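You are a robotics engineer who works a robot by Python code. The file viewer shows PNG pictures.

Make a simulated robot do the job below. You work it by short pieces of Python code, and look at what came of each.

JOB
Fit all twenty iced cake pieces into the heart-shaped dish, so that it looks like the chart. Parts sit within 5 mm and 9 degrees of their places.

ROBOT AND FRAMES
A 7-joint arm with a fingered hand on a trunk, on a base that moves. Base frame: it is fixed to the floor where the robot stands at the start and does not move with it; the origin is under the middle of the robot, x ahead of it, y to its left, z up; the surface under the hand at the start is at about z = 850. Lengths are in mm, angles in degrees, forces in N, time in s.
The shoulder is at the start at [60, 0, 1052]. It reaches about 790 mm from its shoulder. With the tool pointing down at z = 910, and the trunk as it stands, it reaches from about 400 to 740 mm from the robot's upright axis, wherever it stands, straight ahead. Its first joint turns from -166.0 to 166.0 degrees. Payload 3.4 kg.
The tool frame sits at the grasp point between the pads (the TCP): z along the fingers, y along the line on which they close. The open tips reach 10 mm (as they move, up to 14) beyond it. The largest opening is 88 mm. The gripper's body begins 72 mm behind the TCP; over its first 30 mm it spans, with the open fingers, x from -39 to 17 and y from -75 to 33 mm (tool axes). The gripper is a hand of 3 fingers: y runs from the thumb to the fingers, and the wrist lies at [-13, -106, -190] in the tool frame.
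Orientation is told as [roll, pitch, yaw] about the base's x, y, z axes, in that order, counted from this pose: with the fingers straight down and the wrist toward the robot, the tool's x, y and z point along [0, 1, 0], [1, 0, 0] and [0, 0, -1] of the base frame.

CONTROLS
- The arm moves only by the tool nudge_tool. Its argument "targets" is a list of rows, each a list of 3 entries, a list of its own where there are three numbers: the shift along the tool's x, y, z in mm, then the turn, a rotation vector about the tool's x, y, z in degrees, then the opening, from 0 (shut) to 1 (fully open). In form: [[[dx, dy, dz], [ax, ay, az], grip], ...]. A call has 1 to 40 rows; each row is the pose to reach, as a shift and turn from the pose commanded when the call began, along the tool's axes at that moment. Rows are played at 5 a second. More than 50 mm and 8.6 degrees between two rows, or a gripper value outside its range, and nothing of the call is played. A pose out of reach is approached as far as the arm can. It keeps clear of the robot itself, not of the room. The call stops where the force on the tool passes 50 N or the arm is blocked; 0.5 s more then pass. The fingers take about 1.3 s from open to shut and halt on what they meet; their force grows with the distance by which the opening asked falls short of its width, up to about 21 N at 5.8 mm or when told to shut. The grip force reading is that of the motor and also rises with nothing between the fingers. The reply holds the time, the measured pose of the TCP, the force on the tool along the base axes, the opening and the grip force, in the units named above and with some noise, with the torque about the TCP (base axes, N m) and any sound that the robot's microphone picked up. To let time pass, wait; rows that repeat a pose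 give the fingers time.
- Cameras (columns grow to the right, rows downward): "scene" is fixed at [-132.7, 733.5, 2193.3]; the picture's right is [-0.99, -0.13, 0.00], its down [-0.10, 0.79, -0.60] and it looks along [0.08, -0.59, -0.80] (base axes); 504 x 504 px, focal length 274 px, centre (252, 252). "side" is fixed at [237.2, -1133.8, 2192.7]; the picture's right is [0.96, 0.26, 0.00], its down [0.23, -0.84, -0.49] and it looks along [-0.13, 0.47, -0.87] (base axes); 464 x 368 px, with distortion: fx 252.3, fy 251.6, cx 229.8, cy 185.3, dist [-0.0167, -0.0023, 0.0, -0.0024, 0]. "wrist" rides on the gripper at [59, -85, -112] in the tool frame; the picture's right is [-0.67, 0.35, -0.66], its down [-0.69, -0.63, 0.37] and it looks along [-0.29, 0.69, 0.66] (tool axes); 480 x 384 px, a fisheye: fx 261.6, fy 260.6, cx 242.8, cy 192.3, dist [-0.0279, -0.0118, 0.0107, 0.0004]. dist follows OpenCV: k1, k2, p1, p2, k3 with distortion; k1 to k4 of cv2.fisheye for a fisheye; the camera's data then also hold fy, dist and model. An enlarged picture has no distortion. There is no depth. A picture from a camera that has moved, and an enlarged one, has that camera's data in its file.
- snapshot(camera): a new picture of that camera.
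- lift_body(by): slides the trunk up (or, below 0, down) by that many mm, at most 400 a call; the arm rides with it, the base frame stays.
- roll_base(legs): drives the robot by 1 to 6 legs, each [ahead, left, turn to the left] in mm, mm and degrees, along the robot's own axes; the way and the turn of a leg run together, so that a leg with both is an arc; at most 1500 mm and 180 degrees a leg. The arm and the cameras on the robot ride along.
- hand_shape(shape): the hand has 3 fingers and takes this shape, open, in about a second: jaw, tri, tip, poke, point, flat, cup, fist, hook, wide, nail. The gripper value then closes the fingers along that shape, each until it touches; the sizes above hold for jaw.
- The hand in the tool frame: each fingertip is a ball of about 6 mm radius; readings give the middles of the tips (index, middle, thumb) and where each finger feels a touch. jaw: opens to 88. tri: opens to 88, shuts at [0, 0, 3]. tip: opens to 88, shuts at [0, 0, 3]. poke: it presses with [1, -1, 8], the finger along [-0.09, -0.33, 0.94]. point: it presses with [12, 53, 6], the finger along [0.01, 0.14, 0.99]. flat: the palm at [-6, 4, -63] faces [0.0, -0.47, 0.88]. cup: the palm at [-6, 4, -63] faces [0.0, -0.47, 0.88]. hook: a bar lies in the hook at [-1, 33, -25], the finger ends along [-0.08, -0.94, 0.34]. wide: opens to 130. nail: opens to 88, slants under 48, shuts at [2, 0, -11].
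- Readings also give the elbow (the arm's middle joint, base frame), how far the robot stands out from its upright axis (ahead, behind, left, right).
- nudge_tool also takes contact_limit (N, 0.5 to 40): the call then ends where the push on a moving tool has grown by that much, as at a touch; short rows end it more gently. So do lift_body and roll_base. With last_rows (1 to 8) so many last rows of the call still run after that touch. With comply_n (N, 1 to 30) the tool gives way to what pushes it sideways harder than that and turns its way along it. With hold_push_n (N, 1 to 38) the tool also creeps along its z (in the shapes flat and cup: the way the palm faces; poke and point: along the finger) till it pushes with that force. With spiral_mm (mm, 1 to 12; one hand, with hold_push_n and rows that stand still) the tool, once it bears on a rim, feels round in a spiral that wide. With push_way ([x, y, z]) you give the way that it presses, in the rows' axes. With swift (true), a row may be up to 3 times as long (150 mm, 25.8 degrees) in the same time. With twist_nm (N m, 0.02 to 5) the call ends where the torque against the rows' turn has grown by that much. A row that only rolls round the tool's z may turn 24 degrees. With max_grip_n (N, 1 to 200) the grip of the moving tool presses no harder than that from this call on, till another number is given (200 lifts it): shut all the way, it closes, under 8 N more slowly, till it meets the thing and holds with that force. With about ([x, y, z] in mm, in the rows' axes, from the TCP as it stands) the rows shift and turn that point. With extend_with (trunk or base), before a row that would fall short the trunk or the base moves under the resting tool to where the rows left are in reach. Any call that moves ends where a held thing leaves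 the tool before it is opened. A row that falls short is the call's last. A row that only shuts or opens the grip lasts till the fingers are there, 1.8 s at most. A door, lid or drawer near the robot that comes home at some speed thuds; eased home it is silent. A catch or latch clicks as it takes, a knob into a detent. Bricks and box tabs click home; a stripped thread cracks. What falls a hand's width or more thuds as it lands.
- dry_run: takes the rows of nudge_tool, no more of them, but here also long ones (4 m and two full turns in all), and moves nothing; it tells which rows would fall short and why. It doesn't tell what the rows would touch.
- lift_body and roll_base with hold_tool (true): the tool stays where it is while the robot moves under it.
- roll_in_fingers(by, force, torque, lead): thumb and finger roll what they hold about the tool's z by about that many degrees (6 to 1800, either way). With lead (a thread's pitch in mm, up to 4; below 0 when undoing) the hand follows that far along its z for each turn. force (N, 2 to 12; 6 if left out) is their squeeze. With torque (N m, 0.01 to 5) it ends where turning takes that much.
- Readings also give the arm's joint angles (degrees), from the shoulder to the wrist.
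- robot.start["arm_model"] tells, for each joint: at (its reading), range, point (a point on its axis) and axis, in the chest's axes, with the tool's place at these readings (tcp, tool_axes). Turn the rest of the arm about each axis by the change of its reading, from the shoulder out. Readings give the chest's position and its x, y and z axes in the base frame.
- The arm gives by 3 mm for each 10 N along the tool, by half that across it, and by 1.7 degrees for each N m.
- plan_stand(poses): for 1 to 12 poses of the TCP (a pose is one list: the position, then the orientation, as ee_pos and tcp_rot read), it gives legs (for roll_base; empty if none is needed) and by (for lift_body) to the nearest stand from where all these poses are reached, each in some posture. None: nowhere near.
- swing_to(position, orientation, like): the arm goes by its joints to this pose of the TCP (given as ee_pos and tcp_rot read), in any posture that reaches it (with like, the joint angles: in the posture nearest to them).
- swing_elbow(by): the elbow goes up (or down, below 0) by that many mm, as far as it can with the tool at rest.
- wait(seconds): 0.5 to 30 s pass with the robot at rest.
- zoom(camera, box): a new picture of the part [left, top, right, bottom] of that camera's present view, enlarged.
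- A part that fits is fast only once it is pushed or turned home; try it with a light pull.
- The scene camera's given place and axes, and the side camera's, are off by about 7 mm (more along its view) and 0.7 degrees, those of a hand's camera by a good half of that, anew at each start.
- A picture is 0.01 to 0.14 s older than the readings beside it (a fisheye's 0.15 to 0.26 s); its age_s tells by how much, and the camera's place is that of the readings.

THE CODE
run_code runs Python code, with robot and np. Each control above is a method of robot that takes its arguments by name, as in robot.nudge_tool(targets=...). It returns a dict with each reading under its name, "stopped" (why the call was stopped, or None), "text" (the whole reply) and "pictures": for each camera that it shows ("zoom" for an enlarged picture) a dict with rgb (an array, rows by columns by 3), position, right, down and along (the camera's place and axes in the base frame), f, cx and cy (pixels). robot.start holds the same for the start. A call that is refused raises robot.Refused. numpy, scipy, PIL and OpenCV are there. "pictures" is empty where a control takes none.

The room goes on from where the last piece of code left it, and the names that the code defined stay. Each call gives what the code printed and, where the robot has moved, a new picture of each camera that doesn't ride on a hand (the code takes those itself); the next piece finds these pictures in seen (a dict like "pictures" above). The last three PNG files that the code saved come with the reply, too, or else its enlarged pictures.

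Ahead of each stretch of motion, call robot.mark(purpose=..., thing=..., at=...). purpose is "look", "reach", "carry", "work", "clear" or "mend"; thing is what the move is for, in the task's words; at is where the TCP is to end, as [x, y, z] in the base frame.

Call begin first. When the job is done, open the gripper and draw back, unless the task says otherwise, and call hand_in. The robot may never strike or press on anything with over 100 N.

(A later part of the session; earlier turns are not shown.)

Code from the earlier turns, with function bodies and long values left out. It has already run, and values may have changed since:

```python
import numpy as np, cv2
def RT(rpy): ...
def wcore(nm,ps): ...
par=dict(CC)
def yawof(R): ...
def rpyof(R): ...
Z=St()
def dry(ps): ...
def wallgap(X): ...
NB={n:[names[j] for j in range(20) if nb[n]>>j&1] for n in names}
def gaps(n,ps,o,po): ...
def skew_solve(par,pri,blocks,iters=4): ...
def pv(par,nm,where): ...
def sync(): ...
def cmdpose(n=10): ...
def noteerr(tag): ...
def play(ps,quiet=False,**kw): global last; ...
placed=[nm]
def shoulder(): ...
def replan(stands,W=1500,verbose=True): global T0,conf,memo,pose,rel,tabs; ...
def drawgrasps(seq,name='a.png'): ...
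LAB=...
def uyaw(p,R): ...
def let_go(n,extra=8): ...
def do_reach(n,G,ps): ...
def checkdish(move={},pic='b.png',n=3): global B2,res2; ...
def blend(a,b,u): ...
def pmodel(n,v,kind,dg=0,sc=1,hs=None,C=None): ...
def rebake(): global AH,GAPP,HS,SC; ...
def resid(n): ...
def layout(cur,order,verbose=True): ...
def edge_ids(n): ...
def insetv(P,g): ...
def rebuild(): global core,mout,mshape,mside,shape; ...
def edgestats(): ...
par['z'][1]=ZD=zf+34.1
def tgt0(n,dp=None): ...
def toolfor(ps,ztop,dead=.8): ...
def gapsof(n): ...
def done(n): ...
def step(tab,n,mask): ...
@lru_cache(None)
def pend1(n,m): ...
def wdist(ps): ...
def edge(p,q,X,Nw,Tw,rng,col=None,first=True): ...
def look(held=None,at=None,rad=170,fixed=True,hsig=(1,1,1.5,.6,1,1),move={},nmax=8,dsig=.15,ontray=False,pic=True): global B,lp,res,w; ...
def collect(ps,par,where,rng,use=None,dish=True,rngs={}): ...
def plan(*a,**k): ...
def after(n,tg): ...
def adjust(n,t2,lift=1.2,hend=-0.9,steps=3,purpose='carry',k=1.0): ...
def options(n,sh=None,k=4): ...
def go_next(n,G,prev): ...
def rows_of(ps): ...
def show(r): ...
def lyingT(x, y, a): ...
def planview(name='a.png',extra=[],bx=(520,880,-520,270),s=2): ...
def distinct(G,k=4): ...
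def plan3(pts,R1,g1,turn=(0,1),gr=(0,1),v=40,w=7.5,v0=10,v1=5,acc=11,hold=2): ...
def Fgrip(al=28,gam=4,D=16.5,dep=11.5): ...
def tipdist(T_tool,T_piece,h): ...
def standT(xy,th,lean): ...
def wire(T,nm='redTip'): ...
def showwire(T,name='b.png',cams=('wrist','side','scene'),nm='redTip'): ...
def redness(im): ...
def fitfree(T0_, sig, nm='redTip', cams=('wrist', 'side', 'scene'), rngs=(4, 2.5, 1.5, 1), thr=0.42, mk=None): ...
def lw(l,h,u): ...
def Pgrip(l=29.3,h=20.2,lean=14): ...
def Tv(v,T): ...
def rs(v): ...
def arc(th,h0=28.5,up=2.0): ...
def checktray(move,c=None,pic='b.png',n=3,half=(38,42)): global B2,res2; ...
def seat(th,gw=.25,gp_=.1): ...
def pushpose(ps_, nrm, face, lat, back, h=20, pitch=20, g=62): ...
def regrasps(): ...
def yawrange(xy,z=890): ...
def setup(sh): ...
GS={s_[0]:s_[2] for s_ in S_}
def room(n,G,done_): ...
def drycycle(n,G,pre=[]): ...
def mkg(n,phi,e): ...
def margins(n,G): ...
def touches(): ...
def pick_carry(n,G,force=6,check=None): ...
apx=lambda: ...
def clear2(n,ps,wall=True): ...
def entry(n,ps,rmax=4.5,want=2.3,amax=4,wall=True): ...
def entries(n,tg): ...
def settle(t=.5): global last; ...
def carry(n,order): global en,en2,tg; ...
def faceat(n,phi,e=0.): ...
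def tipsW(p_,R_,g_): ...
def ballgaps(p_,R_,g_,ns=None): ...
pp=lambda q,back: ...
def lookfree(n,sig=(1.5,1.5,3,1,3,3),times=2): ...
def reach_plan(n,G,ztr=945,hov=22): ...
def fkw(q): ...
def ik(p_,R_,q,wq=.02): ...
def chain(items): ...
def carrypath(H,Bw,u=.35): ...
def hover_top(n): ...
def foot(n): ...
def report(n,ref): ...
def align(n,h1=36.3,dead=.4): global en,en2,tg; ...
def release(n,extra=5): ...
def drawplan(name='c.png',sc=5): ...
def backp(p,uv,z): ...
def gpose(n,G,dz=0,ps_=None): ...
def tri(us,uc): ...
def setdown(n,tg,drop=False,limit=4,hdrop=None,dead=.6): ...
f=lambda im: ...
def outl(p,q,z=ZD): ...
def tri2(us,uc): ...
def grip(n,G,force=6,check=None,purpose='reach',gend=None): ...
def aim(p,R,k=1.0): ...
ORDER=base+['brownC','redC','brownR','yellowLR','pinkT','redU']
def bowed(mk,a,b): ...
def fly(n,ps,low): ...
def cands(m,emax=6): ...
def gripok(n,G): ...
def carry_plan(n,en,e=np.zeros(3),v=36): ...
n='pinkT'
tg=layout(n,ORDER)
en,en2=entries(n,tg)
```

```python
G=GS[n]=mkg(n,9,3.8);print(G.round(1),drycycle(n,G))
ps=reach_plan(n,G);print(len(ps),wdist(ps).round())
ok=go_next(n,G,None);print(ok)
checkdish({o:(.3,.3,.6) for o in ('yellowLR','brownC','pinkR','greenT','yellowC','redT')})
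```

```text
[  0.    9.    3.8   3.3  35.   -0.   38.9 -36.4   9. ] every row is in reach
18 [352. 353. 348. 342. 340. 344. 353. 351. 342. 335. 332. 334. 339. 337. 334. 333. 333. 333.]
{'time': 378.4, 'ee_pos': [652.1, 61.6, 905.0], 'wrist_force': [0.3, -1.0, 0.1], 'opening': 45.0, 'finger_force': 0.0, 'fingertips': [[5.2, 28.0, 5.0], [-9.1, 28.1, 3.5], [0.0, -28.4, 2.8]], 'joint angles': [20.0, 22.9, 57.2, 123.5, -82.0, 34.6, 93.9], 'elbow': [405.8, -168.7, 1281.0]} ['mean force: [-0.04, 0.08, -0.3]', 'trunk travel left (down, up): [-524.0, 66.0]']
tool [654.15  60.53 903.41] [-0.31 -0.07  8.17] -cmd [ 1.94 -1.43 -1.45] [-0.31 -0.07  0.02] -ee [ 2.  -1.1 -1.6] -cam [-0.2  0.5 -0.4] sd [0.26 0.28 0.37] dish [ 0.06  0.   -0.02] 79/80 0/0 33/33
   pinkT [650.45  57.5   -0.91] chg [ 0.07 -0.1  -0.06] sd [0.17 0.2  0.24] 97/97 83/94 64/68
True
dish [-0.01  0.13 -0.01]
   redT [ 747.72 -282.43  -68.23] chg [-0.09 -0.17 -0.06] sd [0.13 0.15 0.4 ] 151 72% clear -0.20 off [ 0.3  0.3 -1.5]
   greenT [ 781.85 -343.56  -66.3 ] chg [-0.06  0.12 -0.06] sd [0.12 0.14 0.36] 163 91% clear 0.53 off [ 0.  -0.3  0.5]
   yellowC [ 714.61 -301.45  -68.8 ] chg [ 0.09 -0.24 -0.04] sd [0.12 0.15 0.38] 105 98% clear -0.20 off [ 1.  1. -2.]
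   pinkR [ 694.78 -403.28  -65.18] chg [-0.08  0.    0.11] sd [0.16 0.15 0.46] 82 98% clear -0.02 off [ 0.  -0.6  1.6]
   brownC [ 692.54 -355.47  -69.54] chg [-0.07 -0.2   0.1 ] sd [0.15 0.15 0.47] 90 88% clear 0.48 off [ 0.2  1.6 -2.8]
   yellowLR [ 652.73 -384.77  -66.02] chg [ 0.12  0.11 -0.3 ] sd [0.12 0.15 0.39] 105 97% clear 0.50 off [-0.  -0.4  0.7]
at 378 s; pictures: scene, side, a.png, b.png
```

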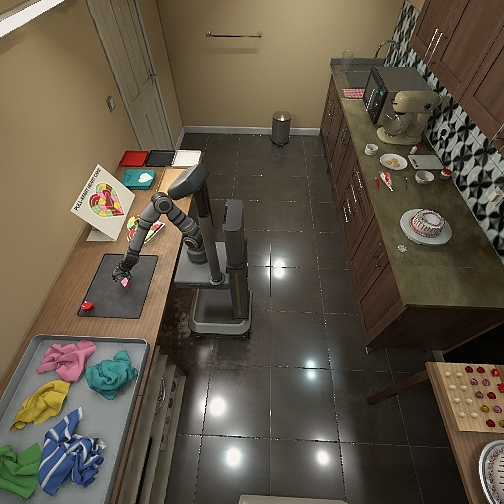

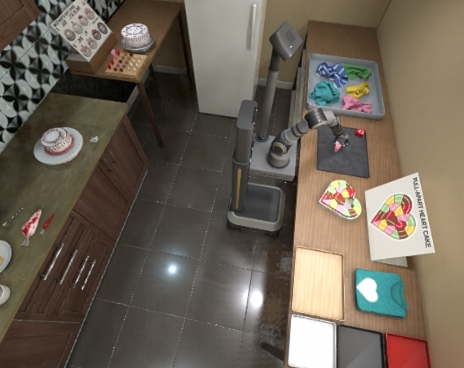

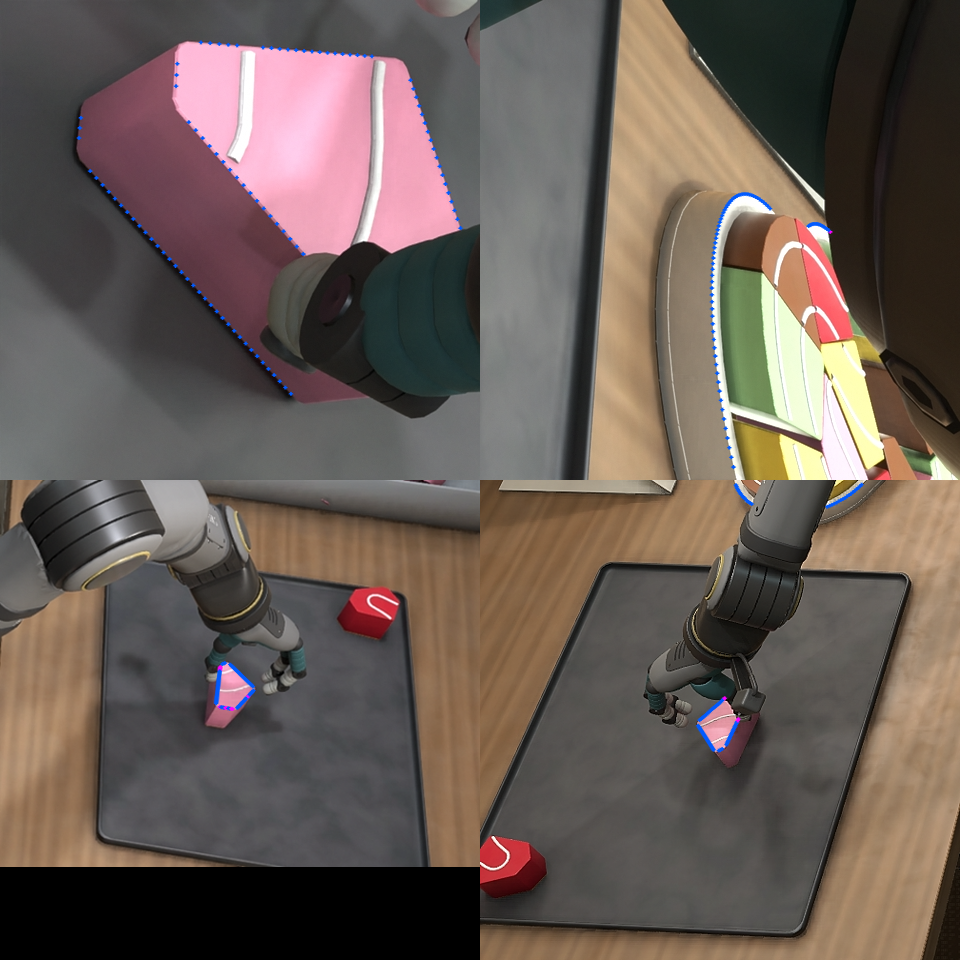

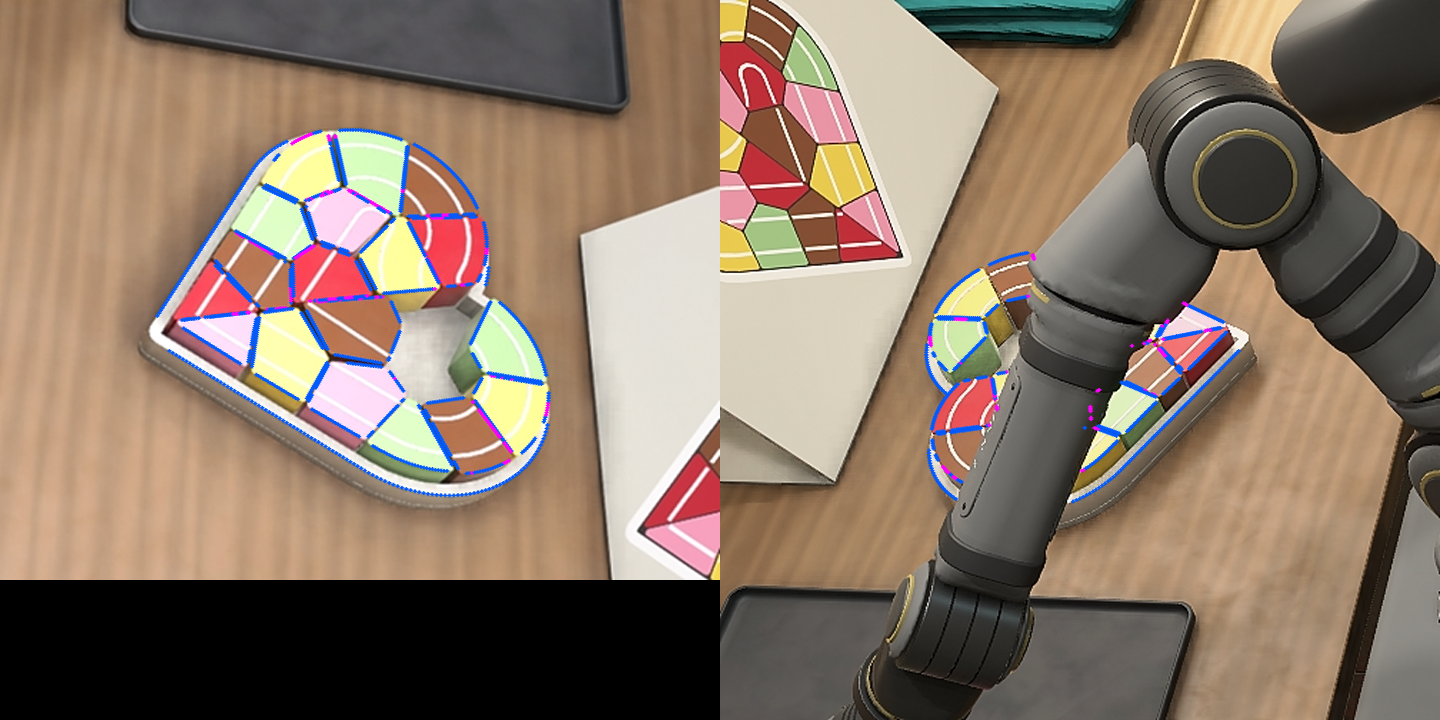

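```python
ok=grip(n,G,check=.9) and gripok(n,G);print(ok)
```

```text
tool [654.18  61.66 883.96] [ 0.15 -0.13  8.19] -cmd [ 1.83 -1.29  0.11] [-0.04 -0.17  0.1 ] -ee [ 0.9 -0.2 -0.7] -cam [ 1.  -2.2 -0.7] sd [0.27 0.26 0.37] dish [ 0.03  0.01 -0.  ] 62/62 0/0 25/26
   pinkT [650.54  57.57  -0.73] chg [0.08 0.07 0.18] sd [0.16 0.19 0.27] 136/136 79/94 57/62
  before closing, off (tool axes) [0.28 0.01 1.1 ]
{'time': 381.4, 'ee_pos': [653.1, 61.7, 884.3], 'wrist_force': [0.0, -0.2, -0.7], 'opening': 28.6, 'finger_force': 4.7, 'fingertips': [[5.0, 19.4, 3.0], [-8.9, 20.6, 3.5], [0.4, -22.4, 3.3]], 'joint angles': [16.8, 26.1, 53.7, 124.0, -89.1, 34.6, 100.6], 'elbow': [423.2, -168.2, 1276.1]} ['mean force: [0.12, 0.0, -0.09]', 'touch: [[1.7, 16.0, 2.6], [-6.2, 15.8, 3.5], [0.1, -19.6, 2.8]]', 'trunk travel left (down, up): [-524.0, 66.0]']
tool [654.59  62.27 883.67] [ 0.19 -0.15  8.07] -cmd [ 2.24 -0.68 -0.18] [ 0.01 -0.19 -0.01] -ee [ 1.5  0.6 -0.6] -cam [ 1.6 -1.4 -0.5] sd [0.31 0.28 0.4 ] dish [ 0.05  0.01 -0.01] 62/62 0/0 25/26
   pinkT [649.6   57.13  -0.72 888.96   0.18   0.15] chg [-0.94 -0.45  0.01  0.1   0.18  0.15] sd [0.19 0.22 0.26 0.19 0.36 0.27] 149/149 75/94 51/56
  err [ 2.24 -0.68 -0.18] in hand [-4.4 -5.7 -5.3] planned [-3.8 -3.3 -6. ] turn -0.2
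  touches 3 width -2.2
True
at 381 s; pictures: scene, side, a.png
```

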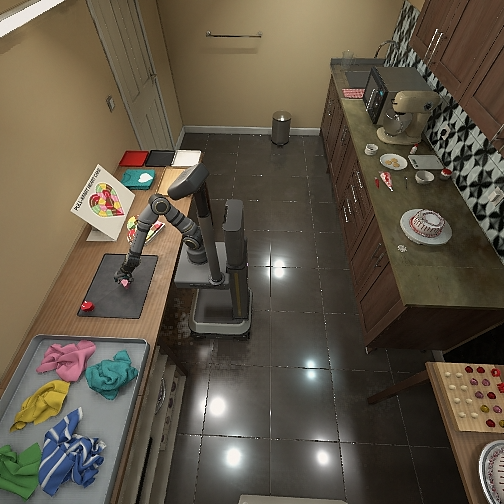

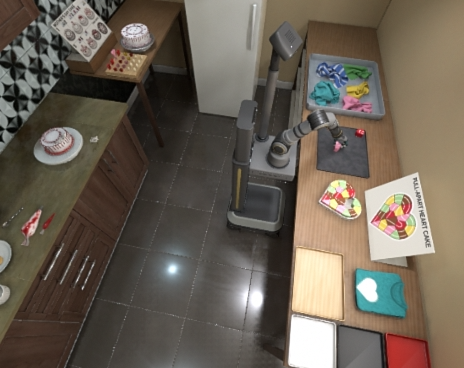

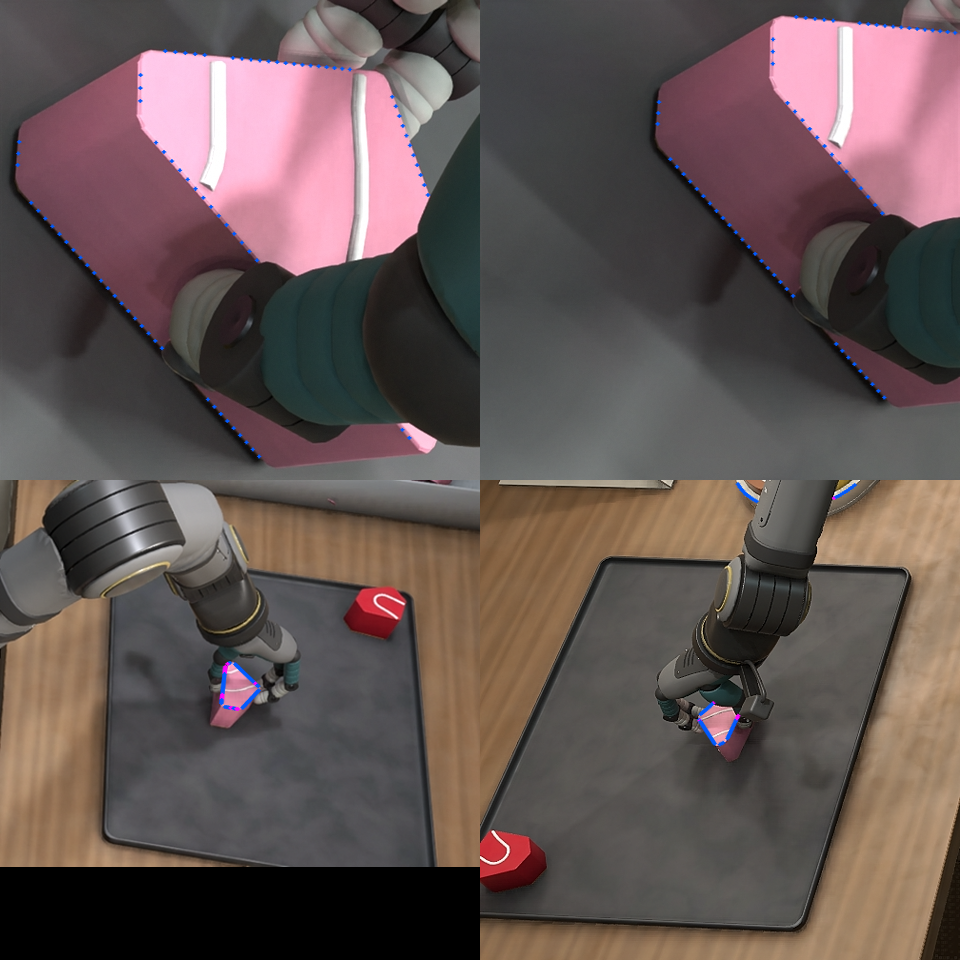

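```python
tg=layout(n,ORDER);en,en2=entries(n,tg)
hp,hR=toolfor(en,hover_top(n));hR=RT([0,0,yawof(hR)]);hp=hp-np.array([1.,-1.8,.4]);a,b=np.r_[Z.p[:2],Z.p[2]+62],np.r_[hp[:2],hp[2]+28]
ps=plan([a,(a+b)/2+[40,0,0],b,hp],hR,0.0,dyaw=uyaw(hp,hR)-uyaw(Z.p,Z.R),turn=(42,18),v=36,v0=3,v1=3,acc=5);ps=ps+[ps[-1]];low=toolfor(tg,ZD+15);print(len(ps),wdist(ps).round())
d=dry(ps+[(low[0],ps[-1][1],0.0)]);print(d)
if 'every' in d: fly(n,ps,low)
```

```text
target pinkT [ 743.85 -329.57  -67.63] off nominal [ 0.42  0.65 -0.85] {'redT': 1.05, 'yellowC': 0.52, 'brownC': 0.32, 'greenT': 0.3, 'wall': 0.47} max off 0.8
  least gap at insertion: {'pinkT': 0.3, 'redU': 0.7}
  entry [0.16 0.17 0.48] clear 0.42 then [0.16 0.17 0.48] clear 0.42
23 [332. 333. 335. 337. 338. 338. 340. 346. 354. 364. 371. 377. 384. 391. 399. 407. 412. 413. 411. 410. 410. 410. 410.]
every row is in reach
{'time': 386.1, 'ee_pos': [750.0, -331.8, 930.1], 'wrist_force': [-1.6, 0.4, -0.9], 'opening': 28.6, 'finger_force': 4.3, 'fingertips': [[5.0, 19.4, 3.0], [-8.5, 20.1, 3.0], [-0.5, -23.0, 3.1]], 'joint angles': [47.2, 28.2, 37.2, 102.5, -66.5, 46.5, 90.9], 'elbow': [406.4, -250.0, 1268.4]} ['mean force: [0.07, 0.36, -0.12]', 'touch: [[2.4, 15.8, 2.4], [-6.9, 16.5, 2.6], [-0.5, -18.2, 3.5]]', 'trunk travel left (down, up): [-524.0, 66.0]']
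tool [ 751.69 -332.24  931.01] [  0.08   0.1  -57.92] -cmd [ 2.   -2.11  1.36] [0.08 0.1  0.43] -ee [ 1.7 -0.4  0.9] -cam [ 0.8 -1.7 -0.3] sd [0.15 0.15 0.1 ] dish [-0.05 -0.    0.02] 167/167 181/182 148/150
  held pinkT [ 745.03 -331.01  -65.67  936.57    0.4    -0.58] slip [ 0.05 -1.23  1.05  0.24  0.04 -0.71] sd [0.09 0.11 0.28 0.14 0.27 0.4 ] 139/144 75/92 42/71
   redT [ 747.97 -282.14  -68.07] chg [0.25 0.29 0.17] sd [0.07 0.08 0.19] 230/243 11/40 57/82
   yellowC [ 714.48 -301.22  -68.73] chg [-0.12  0.23  0.06] sd [0.07 0.08 0.21] 171/181 52/64 72/92
   brownC [ 692.35 -355.44  -69.5 ] chg [-0.19  0.04  0.04] sd [0.1  0.08 0.3 ] 95/95 78/92 75/93
   greenT [ 781.63 -343.73  -66.42] chg [-0.21 -0.18 -0.12] sd [0.11 0.11 0.3 ] 88/89 32/50 0/0
  off entry [ 1.02 -1.6 ] 1.48 height 45.7 depth -5.6
  foot off [ 1.36 -1.37] 1.48 height 45.7 tilt [ 0.4 -0.6] foot gaps {'redT': 2.06, 'yellowC': 2.45, 'brownC': 0.86, 'greenT': -1.25, 'wall': 0.37}
at 386 s; pictures: scene, side, a.png
```

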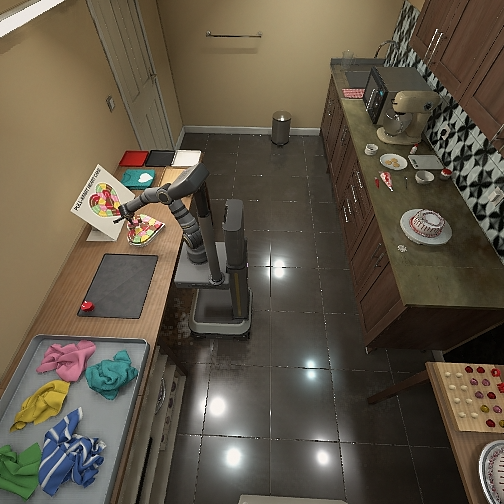

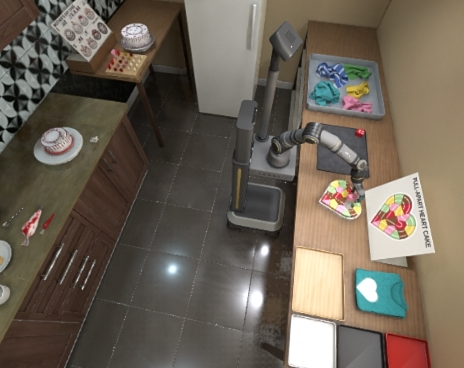

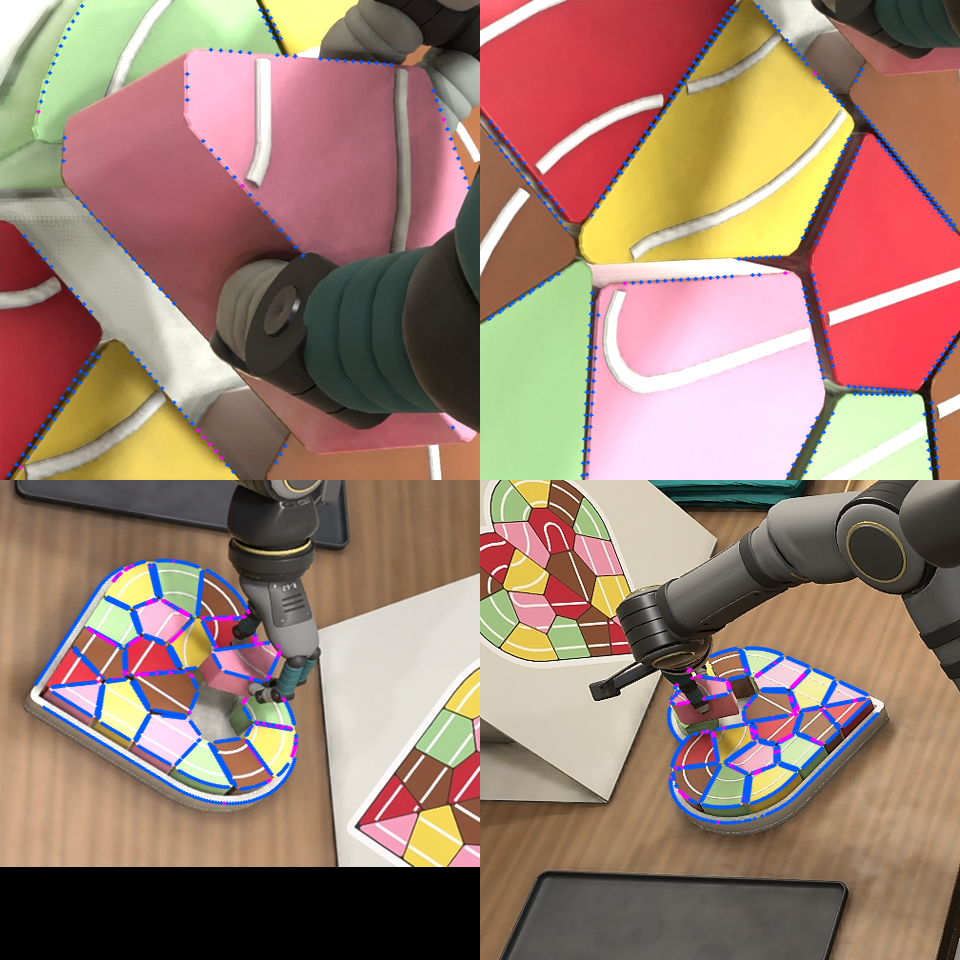

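```python
align(n,h1=36.0,dead=.2);print('depth',Z.inhand[2,3].round(1))
```

```text
target pinkT [ 743.64 -329.48  -67.8 ] off nominal [ 0.29  0.68 -1.04] {'redT': 1.15, 'yellowC': 0.64, 'brownC': 0.39, 'greenT': 0.37, 'wall': 0.54} max off 0.7
  entry [0.12 0.2  0.39] clear 0.49 then [0.12 0.2  0.39] clear 0.49
tool [ 750.13 -330.24  921.09] [ -0.26   0.25 -59.85] -cmd [ 1.58 -1.62  0.76] [0.21 0.23 0.07] -ee [ 1.9 -0.8 -0.4] -cam [ 0.1 -1.6  0.1] sd [0.15 0.15 0.09] dish [-0.01 -0.03 -0.  ] 106/106 181/182 146/146
  held pinkT [ 743.52 -329.    -68.4   926.29    1.92   -1.61] slip [-0.02 -0.22 -0.8  -0.4   1.58 -1.39] sd [0.09 0.11 0.26 0.14 0.28 0.38] 130/134 75/92 45/66
   redT [ 747.91 -282.15  -68.05] chg [-0.06 -0.01  0.02] sd [0.07 0.07 0.18] 207/215 17/44 60/82
   yellowC [ 714.4  -301.19  -68.72] chg [-0.09  0.02  0.02] sd [0.07 0.07 0.2 ] 187/213 41/58 72/92
   brownC [ 692.33 -355.47  -69.43] chg [-0.03 -0.03  0.08] sd [0.1  0.09 0.29] 72/72 76/91 74/90
   greenT [ 781.68 -343.83  -66.34] chg [ 0.05 -0.09  0.08] sd [0.11 0.1  0.27] 96/98 31/46 8/11
  foot off [0.69 1.38] -1.0 height 35.4 tilt [ 1.9 -1.6] foot gaps {'redT': 0.16, 'yellowC': -0.45, 'brownC': 2.02, 'greenT': -0.05, 'wall': -1.16}
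depth -5.2
at 388 s; pictures: scene, side, a.png
```

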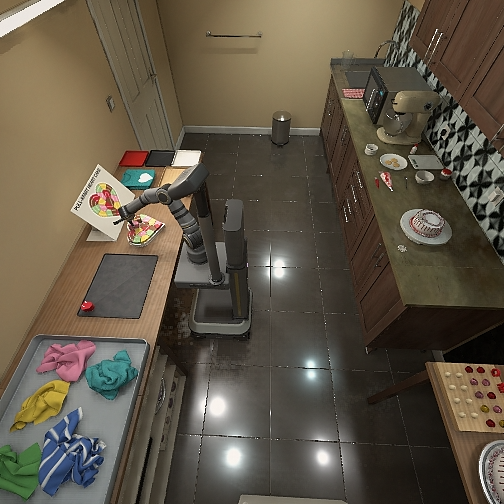

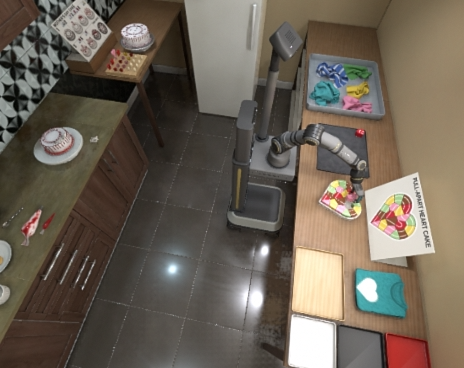

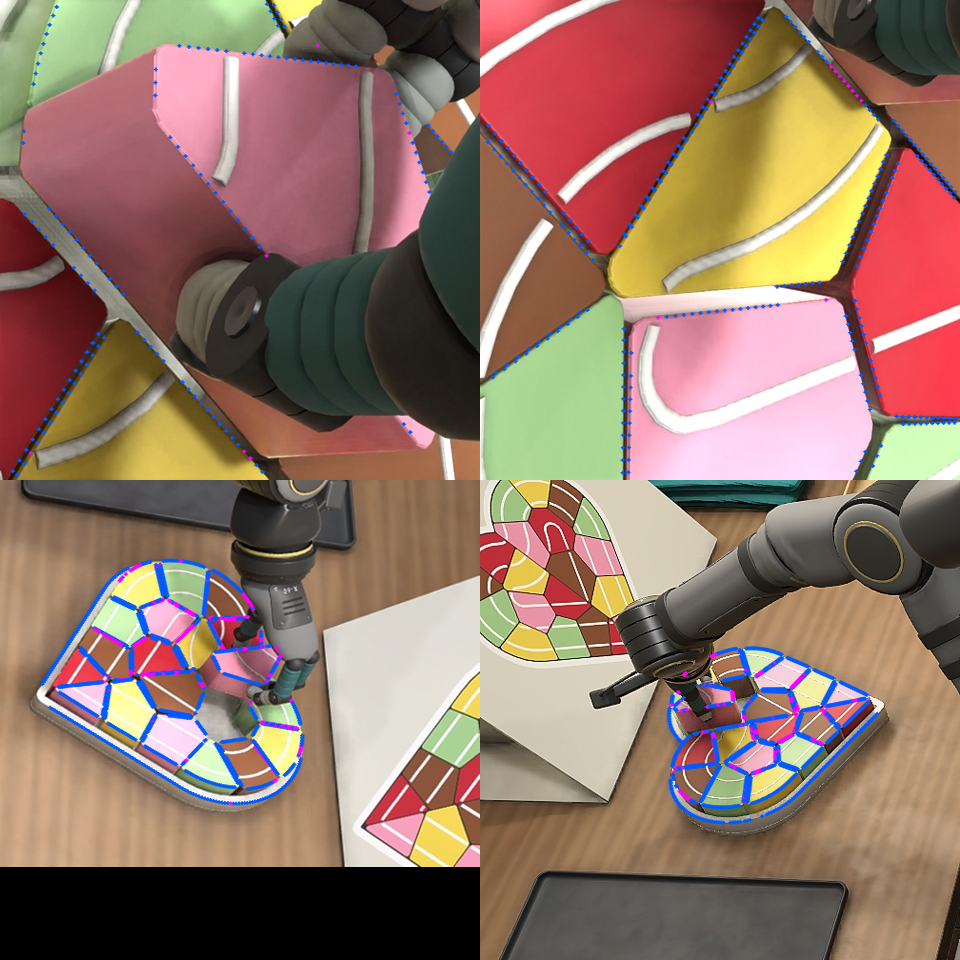

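```python
look(n,hsig=(.5,.5,1,.5,1,1));noteerr('align');report(n,en)
tg=layout(n,ORDER,False);en,en2=entries(n,tg)
p_,R_=aim(*toolfor(en,ZD+35.6,0.0));ps=[blend((Z.p,Z.R),(p_,R_),u)+(0.0,) for u in (.45,.85,1,1,1)]
print((p_-Z.p).round(2),rpyof(R_).round(1))
robot.mark(purpose='carry',thing=LAB[n],at=toolfor(tg,ZD+15)[0].round().tolist())
r=play(ps,contact_limit=3)
look(n,hsig=(.5,.5,1,.5,1,1),move={o:(.25,.25,.5) for o in NB[n] if o in placed});noteerr('align');report(n,en);print('depth',Z.inhand[2,3].round(1))
```

```text
tool [ 750.13 -330.25  921.07] [ -0.25   0.24 -59.86] -cmd [ 1.58 -1.63  0.74] [0.22 0.22 0.06] -ee [ 1.9 -0.9 -0.4] -cam [ 0.1 -1.7  0.1] sd [0.14 0.14 0.09] dish [0.02 0.02 0.01] 136/136 182/182 144/146
  held pinkT [ 743.52 -328.99  -68.4   926.26    2.06   -1.82] slip [-0.01  0.03  0.01 -0.01  0.14 -0.19] sd [0.08 0.11 0.25 0.14 0.28 0.38] 137/139 74/93 45/66
  foot off [0.8  1.47] -1.0 height 35.4 tilt [ 2.1 -1.8] foot gaps {'redT': 0.11, 'yellowC': -0.52, 'brownC': 2.17, 'greenT': -0.11, 'wall': -1.25}
target pinkT [ 743.65 -329.51  -67.79] off nominal [ 0.3   0.64 -1.04] {'redT': 1.2, 'yellowC': 0.72, 'brownC': 0.44, 'greenT': 0.41, 'wall': 0.58} max off 0.7
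  entry [0.11 0.22 0.4 ] clear 0.54 then [0.11 0.22 0.4 ] clear 0.54
[ 0.1  -0.38  0.05] [ -3.   -0.8 -58.9]
{'time': 388.9, 'ee_pos': [748.8, -330.9, 920.6], 'wrist_force': [-0.4, -1.4, 0.0], 'opening': 28.3, 'finger_force': 4.1, 'fingertips': [[5.0, 19.4, 3.0], [-9.5, 19.7, 3.9], [0.2, -23.1, 2.9]], 'joint angles': [45.6, 30.6, 37.6, 101.7, -70.0, 50.6, 93.5], 'elbow': [416.3, -252.1, 1260.7]} ['mean force: [-0.14, -0.26, -0.36]', 'touch: [[3.8, 16.2, 3.1], [-6.9, 16.4, 4.0], [-1.2, -19.5, 3.2]]', 'trunk travel left (down, up): [-524.0, 66.0]']
tool [ 750.03 -331.2   921.07] [ -2.86  -0.83 -58.85] -cmd [ 1.37 -2.2   0.68] [ 0.13 -0.07  0.03] -ee [ 1.2 -0.3  0.5] -cam [ 0.4 -1.3 -0.2] sd [0.14 0.14 0.09] dish [-0.01 -0.    0.  ] 162/162 182/182 150/151
  held pinkT [ 743.47 -329.87  -67.32  926.47   -0.3    -0.48] slip [-0.07 -0.03  0.07  0.07 -0.13 -0.38] sd [0.09 0.11 0.27 0.12 0.3  0.38] 100/102 85/93 50/64
   redT [ 747.94 -282.12  -68.01] chg [0.02 0.03 0.02] sd [0.07 0.08 0.19] 196/204 18/44 59/82
   yellowC [ 714.42 -301.2   -68.69] chg [0.01 0.   0.04] sd [0.07 0.07 0.2 ] 184/187 48/59 71/91
   brownC [ 692.28 -355.45  -69.44] chg [-0.04  0.03 -0.01] sd [0.1  0.08 0.28] 84/84 72/89 66/82
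   greenT [ 781.73 -343.77  -66.29] chg [0.05 0.07 0.07] sd [0.12 0.12 0.29] 73/76 35/47 8/10
  foot off [-0.02 -0.76] 0.07 height 35.6 tilt [-0.3 -0.5] foot gaps {'redT': 1.54, 'yellowC': 1.25, 'brownC': 0.19, 'greenT': 0.33, 'wall': 0.91}
depth -5.2
at 389 s; pictures: scene, side, a.png
```

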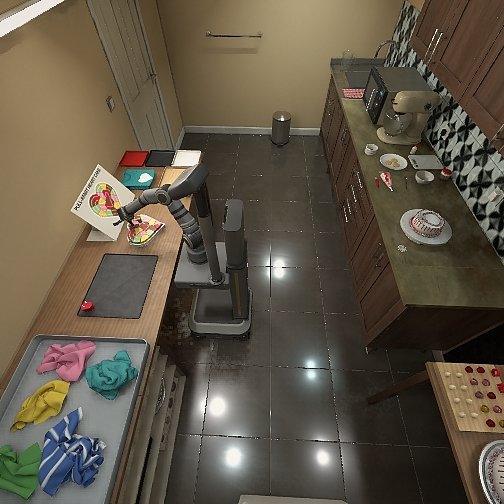

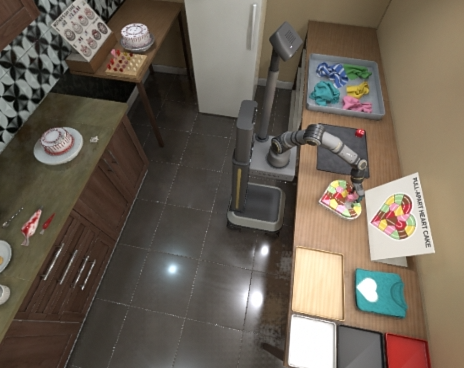

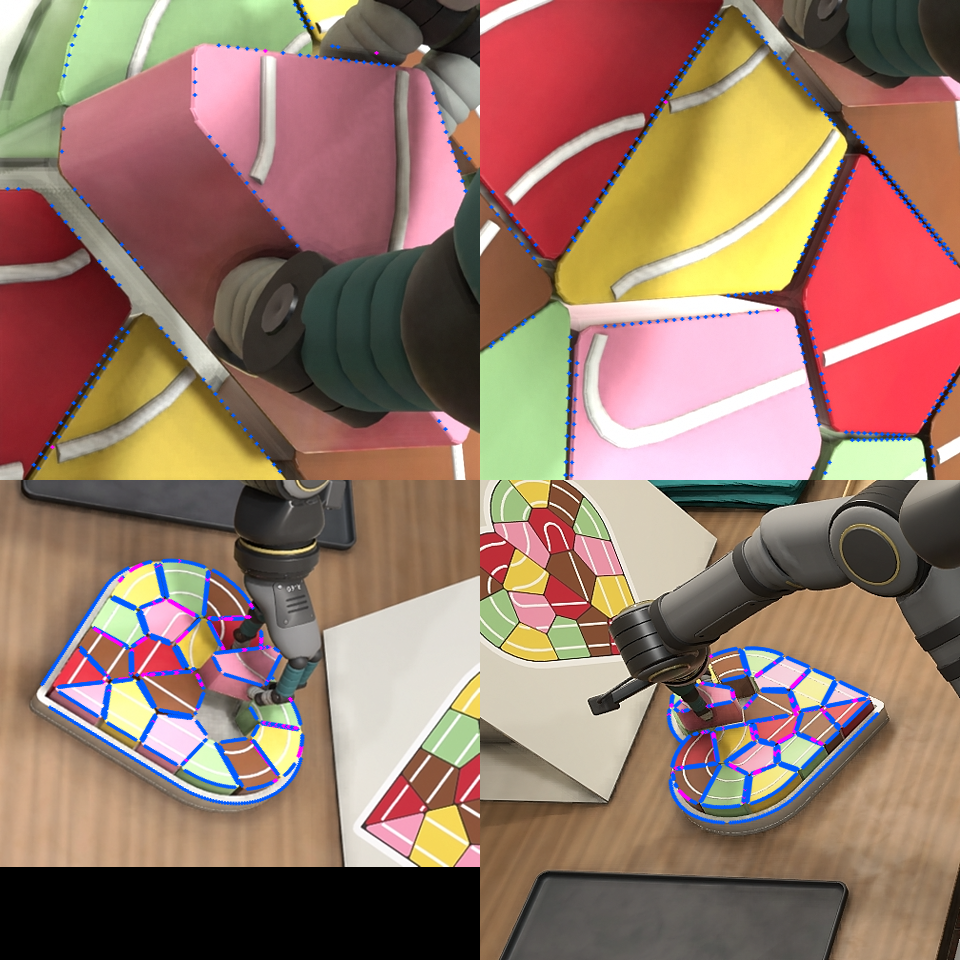

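```python
tg=layout(n,ORDER,False);en=par[n][:3]+[.1,0.,0];en2=en+[0,.1,0];tg=en2.copy()
F=tipsW(Z.tp,Z.tR,33/88);hd=(par[n][3]-F[:,2].min())+6+2.2;print(F.round(1),hd)
r=setdown(n,tg,drop=True,limit=3,dead=1.0,hdrop=hd);report(n,tg)
```

```text
target pinkT [ 743.65 -329.52  -67.75] off nominal [ 0.31  0.63 -1.01] {'redT': 1.21, 'yellowC': 0.74, 'brownC': 0.45, 'greenT': 0.41, 'wall': 0.58} max off 0.7
[[ 766.1 -348.   918.1]
 [ 753.9 -355.3  918.9]
 [ 738.2 -312.   918.1]] 16.522690333867512
{'time': 390.7, 'ee_pos': [747.1, -329.2, 902.1], 'wrist_force': [0.3, -0.2, -1.1], 'opening': 28.3, 'finger_force': 4.4, 'fingertips': [[5.0, 19.4, 3.0], [-9.5, 19.7, 3.9], [0.2, -23.1, 2.9]], 'joint angles': [44.1, 32.6, 35.7, 102.5, -72.8, 49.3, 96.9], 'elbow': [422.5, -255.4, 1254.5]} ['mean force: [0.29, 0.34, -0.16]', 'touch: [[3.0, 15.3, 3.5], [-6.8, 16.0, 4.2], [-1.6, -19.2, 3.0]]', 'trunk travel left (down, up): [-524.0, 66.0]']
tool [ 749.96 -330.4   901.87] [ -2.88  -0.83 -58.83] -cmd [ 1.2  -1.5   0.56] [ 0.05 -0.04  0.03] -ee [ 2.9 -1.2 -0.2] -cam [-0.8 -0.5  0.8] sd [0.14 0.14 0.09] dish [ 0.   -0.01  0.01] 102/102 182/182 144/145
  held pinkT [ 743.42 -329.12  -67.67  907.1    -0.71   -0.86] slip [ 0.01 -0.05 -0.36 -0.17 -0.4  -0.4 ] sd [0.08 0.11 0.26 0.13 0.33 0.38] 112/113 88/94 55/62
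   redT [ 747.91 -282.12  -67.97] chg [-0.03 -0.    0.04] sd [0.07 0.09 0.23] 181/183 19/40 59/82
   yellowC [ 714.49 -301.42  -68.7 ] chg [ 0.07 -0.22 -0.01] sd [0.07 0.11 0.26] 119/121 54/64 47/69
   brownC [ 691.83 -355.64  -69.19] chg [-0.45 -0.19  0.25] sd [0.1  0.08 0.3 ] 125/125 77/92 74/83
   greenT [ 781.68 -343.6   -66.34] chg [-0.05  0.17 -0.05] sd [0.12 0.12 0.33] 87/90 40/45 8/15
  off target [-0.16  0.65] -0.35 height 16.23 gaps {'redT': 0.73, 'yellowC': 0.04, 'brownC': 0.95, 'greenT': 0.72, 'wall': 0.3}
  foot off [0.34 0.24] -0.35 height 16.2 tilt [-0.7 -0.9] foot gaps {'redT': 1.3, 'yellowC': 0.61, 'brownC': 1.21, 'greenT': 0.12, 'wall': 0.46}
at 391 s; pictures: scene, side, a.png
```

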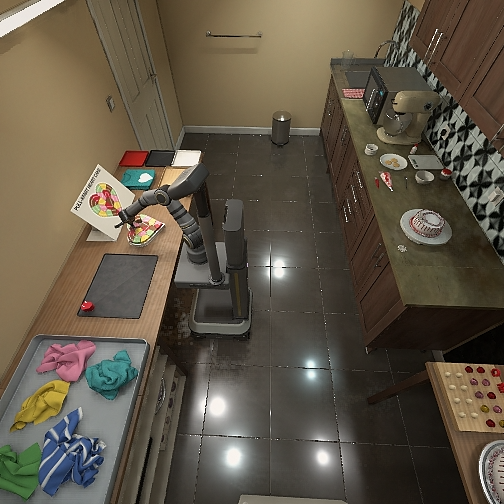

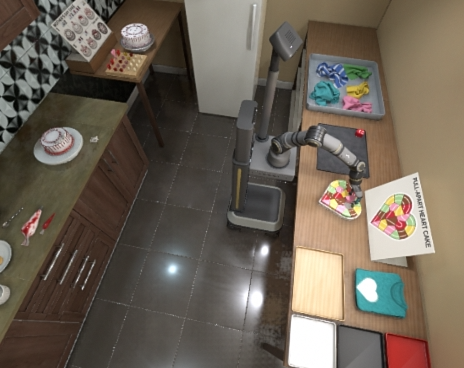

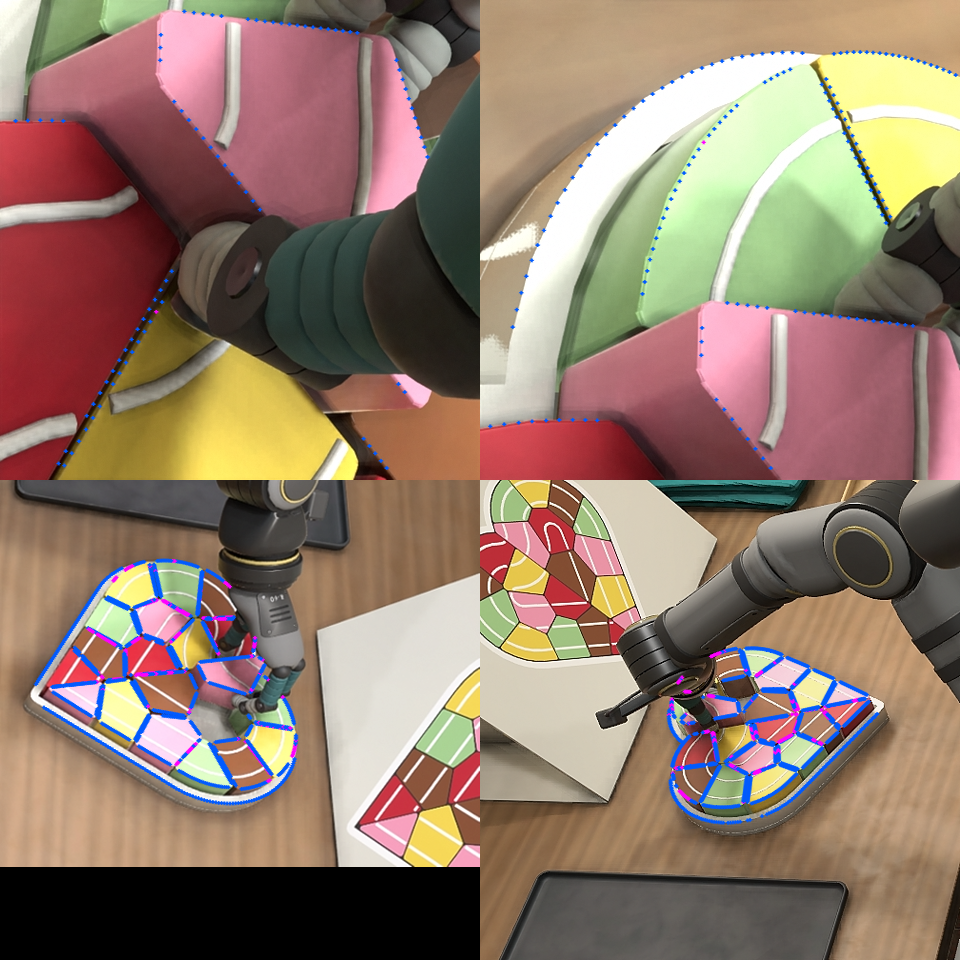

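```python
release(n)
```

```text
{'time': 391.8, 'ee_pos': [747.1, -329.2, 902.3], 'wrist_force': [-0.1, 0.2, -0.7], 'opening': 36.1, 'finger_force': 0.1, 'fingertips': [[5.0, 23.7, 3.0], [-10.5, 25.1, 3.5], [0.1, -26.5, 3.3]], 'joint angles': [44.1, 32.6, 35.7, 102.5, -72.7, 49.3, 96.8], 'elbow': [422.5, -255.4, 1254.5]} ['mean force: [0.12, 0.19, -0.12]', 'trunk travel left (down, up): [-524.0, 66.0]']
tool [ 749.89 -330.39  901.98] [ -2.85  -0.83 -58.8 ] -cmd [ 1.13 -1.49  0.66] [ 0.09 -0.04  0.06] -ee [ 2.8 -1.2 -0.3] -cam [-0.7 -0.5  0.7] sd [0.12 0.13 0.09] dish [ 0.    0.04 -0.  ] 108/108 188/188 143/146
   redT [ 747.9  -282.07  -68.  ] chg [-0.01  0.05 -0.04] sd [0.07 0.08 0.21] 211/217 12/50 54/81
   yellowC [ 714.48 -301.37  -68.73] chg [-0.02  0.05 -0.03] sd [0.07 0.09 0.24] 133/139 67/92 67/89
   brownC [ 691.83 -355.59  -69.23] chg [-0.    0.05 -0.04] sd [0.1  0.08 0.29] 128/128 67/91 80/91
   greenT [ 781.96 -343.71  -66.21] chg [ 0.28 -0.1   0.13] sd [0.1  0.12 0.32] 90/94 38/58 19/41
   pinkT [ 744.83 -330.32  -65.43  890.82   -0.17    0.09] chg [ 0.92 -0.79  2.24 -0.04 -0.17  0.09] sd [0.1  0.1  0.28 0.12 0.3  0.35] 96/96 69/93 64/71
  landed off target [ 1.26 -0.55] 1.88 height -0.04 tilt [-0.2  0.1] {'redT': 1.41, 'yellowC': 1.68, 'brownC': 1.13, 'greenT': -0.31, 'wall': 0.22}
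at 392 s; pictures: scene, side, a.png
```

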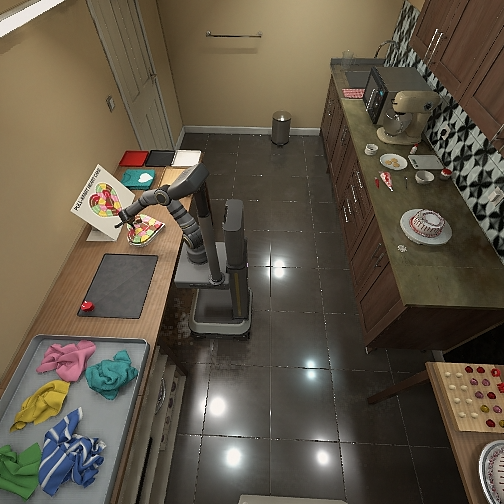

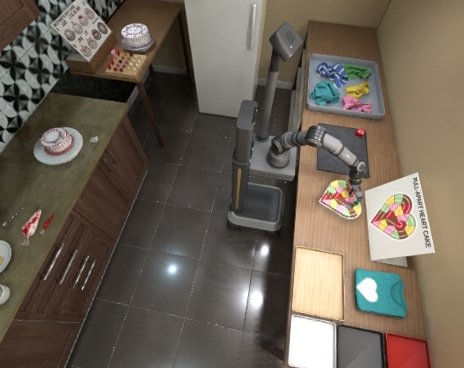

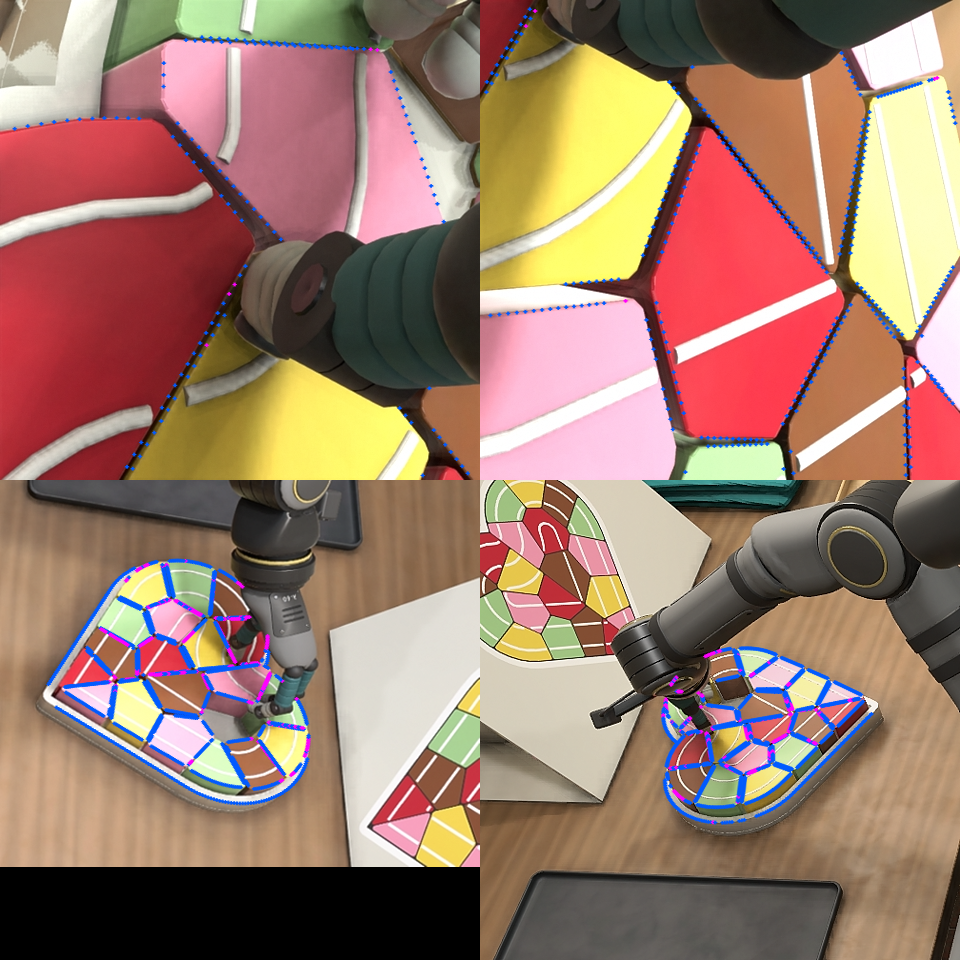

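```python
done(n);prev=None
checkdish({o:(.25,.25,.5) for o in NB['redU']})
n='redU';G=GS[n];tg=layout(n,ORDER);en,en2=entries(n,tg);print({o:round(float(gaps(n,en2,o,par[o]).min()),2) for o in NB[n]})
for phi in (280,282,284,286,288):
    for e_ in (1.5,2,2.5,3):
        g=mkg(n,phi,e_);print(g[1:].round(1),margins(n,g))
print(drycycle(n,G))
```

```text
dish [-0.03 -0.   -0.04]
   yellowTR [ 787.49 -386.06  -66.47] chg [-0.04 -0.06 -0.15] sd [0.15 0.15 0.4 ] 87 85% clear -0.31 off [ 0.8 -0.4  0.3]
   greenR [ 728.37 -423.05  -64.5 ] chg [ 0.01 -0.04  0.02] sd [0.14 0.13 0.34] 136 93% clear 0.11 off [-0.  -0.2  2.3]
   greenT [ 781.94 -343.65  -66.18] chg [-0.03  0.06  0.03] sd [0.15 0.16 0.39] 99 55% clear -0.19 off [ 0.1 -0.4  0.6]
   pinkR [ 694.79 -403.21  -65.01] chg [-0.08  0.01  0.07] sd [0.13 0.12 0.36] 168 89% clear -0.04 off [ 0.  -0.6  1.8]
   brownC [ 691.98 -355.76  -68.99] chg [ 0.15 -0.17  0.24] sd [0.13 0.12 0.38] 183 82% clear 0.80 off [-0.3  1.3 -2.2]
   brownR [ 761.1  -411.32  -64.36] chg [ 0.01 -0.04  0.03] sd [0.14 0.13 0.4 ] 134 71% clear -0.18 off [ 1.  -0.2  2.4]
   pinkT [ 744.65 -330.3   -65.32] chg [-0.19  0.03  0.11] sd [0.14 0.11 0.32] 164 87% clear -0.19 off [ 1.3 -0.1  1.5]
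target redU [ 738.87 -370.29  -65.37] off nominal [-0.08 -0.2   1.41] {'brownC': 0.83, 'pinkR': 1.15, 'greenR': 1.18, 'brownR': 1.57, 'yellowTR': 1.85, 'greenT': 0.85, 'pinkT': 1.15} max off 0.2
  least gap at insertion: {'redU': 0.8}
  entry [ 0.01 -0.13 -0.54] clear 1.00 then [ 0.01 -0.13 -0.54] clear 1.00
{'brownC': 1.0, 'pinkR': 1.0, 'greenR': 1.1, 'brownR': 1.32, 'yellowTR': 1.83, 'greenT': 1.0, 'pinkT': 1.1}
[280.    1.5  -0.8  51.4  -0.8   3.9  -4.2   2.6] [[-12.0, 5.5], [0.0, 0.0], [-5.0, 10.0]]
[280.    2.   -0.7  51.4  -0.9   3.9  -1.2   2.6] [[-12.0, 5.0], [0.0, 0.0], [-5.5, 9.5]]
[280.    2.5  -0.7  51.4  -0.9   3.9   1.7   2.6] [[-12.0, 4.5], [0.0, 12.0], [-6.0, 9.0]]
[280.    3.   -0.7  51.3  -1.    3.9   3.9   2.6] [[-12.0, 4.0], [-0.5, 12.0], [-6.5, 8.5]]
[282.    1.5  -0.8  51.4  -0.4   1.9   0.3   4.6] [[-12.0, 4.5], [0.0, 12.0], [-4.0, 11.0]]
[282.    2.   -0.8  51.4  -0.5   1.9   1.9   4.6] [[-12.0, 4.0], [-0.5, 12.0], [-4.5, 10.5]]
[282.    2.5  -0.7  51.3  -0.5   1.9   1.9   4.6] [[-12.0, 3.5], [-1.0, 12.0], [-5.0, 10.0]]
[282.    3.   -0.7  51.3  -0.5   1.9   1.9   4.6] [[-12.0, 3.0], [-1.5, 12.0], [-5.5, 9.5]]
[284.    1.5  -0.8  51.5   0.   -0.1  -0.1   6.6] [[-12.0, 3.5], [-1.0, 12.0], [-3.0, 12.0]]
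[284.    2.   -0.8  51.4   0.   -0.1  -0.1   6.6] [[-12.0, 3.0], [-1.5, 12.0], [-3.5, 11.5]]
[284.    2.5  -0.8  51.4   0.   -0.1  -0.1   6.6] [[-12.0, 2.5], [-2.0, 12.0], [-4.0, 11.0]]
[284.    3.   -0.7  51.3   0.   -0.1  -0.1   6.6] [[-12.0, 2.0], [-2.5, 12.0], [-4.5, 10.5]]
[286.    1.5  -0.9  51.6   0.5  -2.1  -2.1   8.6] [[-12.0, 2.5], [-2.0, 12.0], [-1.5, 12.0]]
[286.    2.   -0.8  51.5   0.5  -2.1  -2.1   8.6] [[-12.0, 2.0], [-2.5, 12.0], [-2.0, 12.0]]
[286.    2.5  -0.8  51.5   0.5  -2.1  -2.1   8.6] [[-12.0, 1.5], [-3.0, 12.0], [-2.5, 12.0]]
[286.    3.   -0.7  51.4   0.5  -2.1  -2.1   8.6] [[-12.0, 1.0], [-3.5, 12.0], [-3.0, 11.5]]
[288.    1.5  -0.9  51.8   1.   -4.1  -4.1  10.6] [[-12.0, 1.0], [-3.0, 12.0], [-0.5, 12.0]]
[288.    2.   -0.8  51.7   1.   -4.1  -4.1  10.6] [[-12.0, 0.5], [-3.5, 12.0], [-1.0, 12.0]]
[288.    2.5  -0.8  51.7   1.   -4.1  -4.1  10.6] [[-12.0, 0.0], [-4.0, 12.0], [-1.5, 12.0]]
[288.    3.   -0.7  51.6   1.   -1.3  -4.1  10.6] [[0.0, 0.0], [-4.5, 12.0], [-2.0, 12.0]]
every row is in reach
at 392 s; pictures: scene, side, b.png
```

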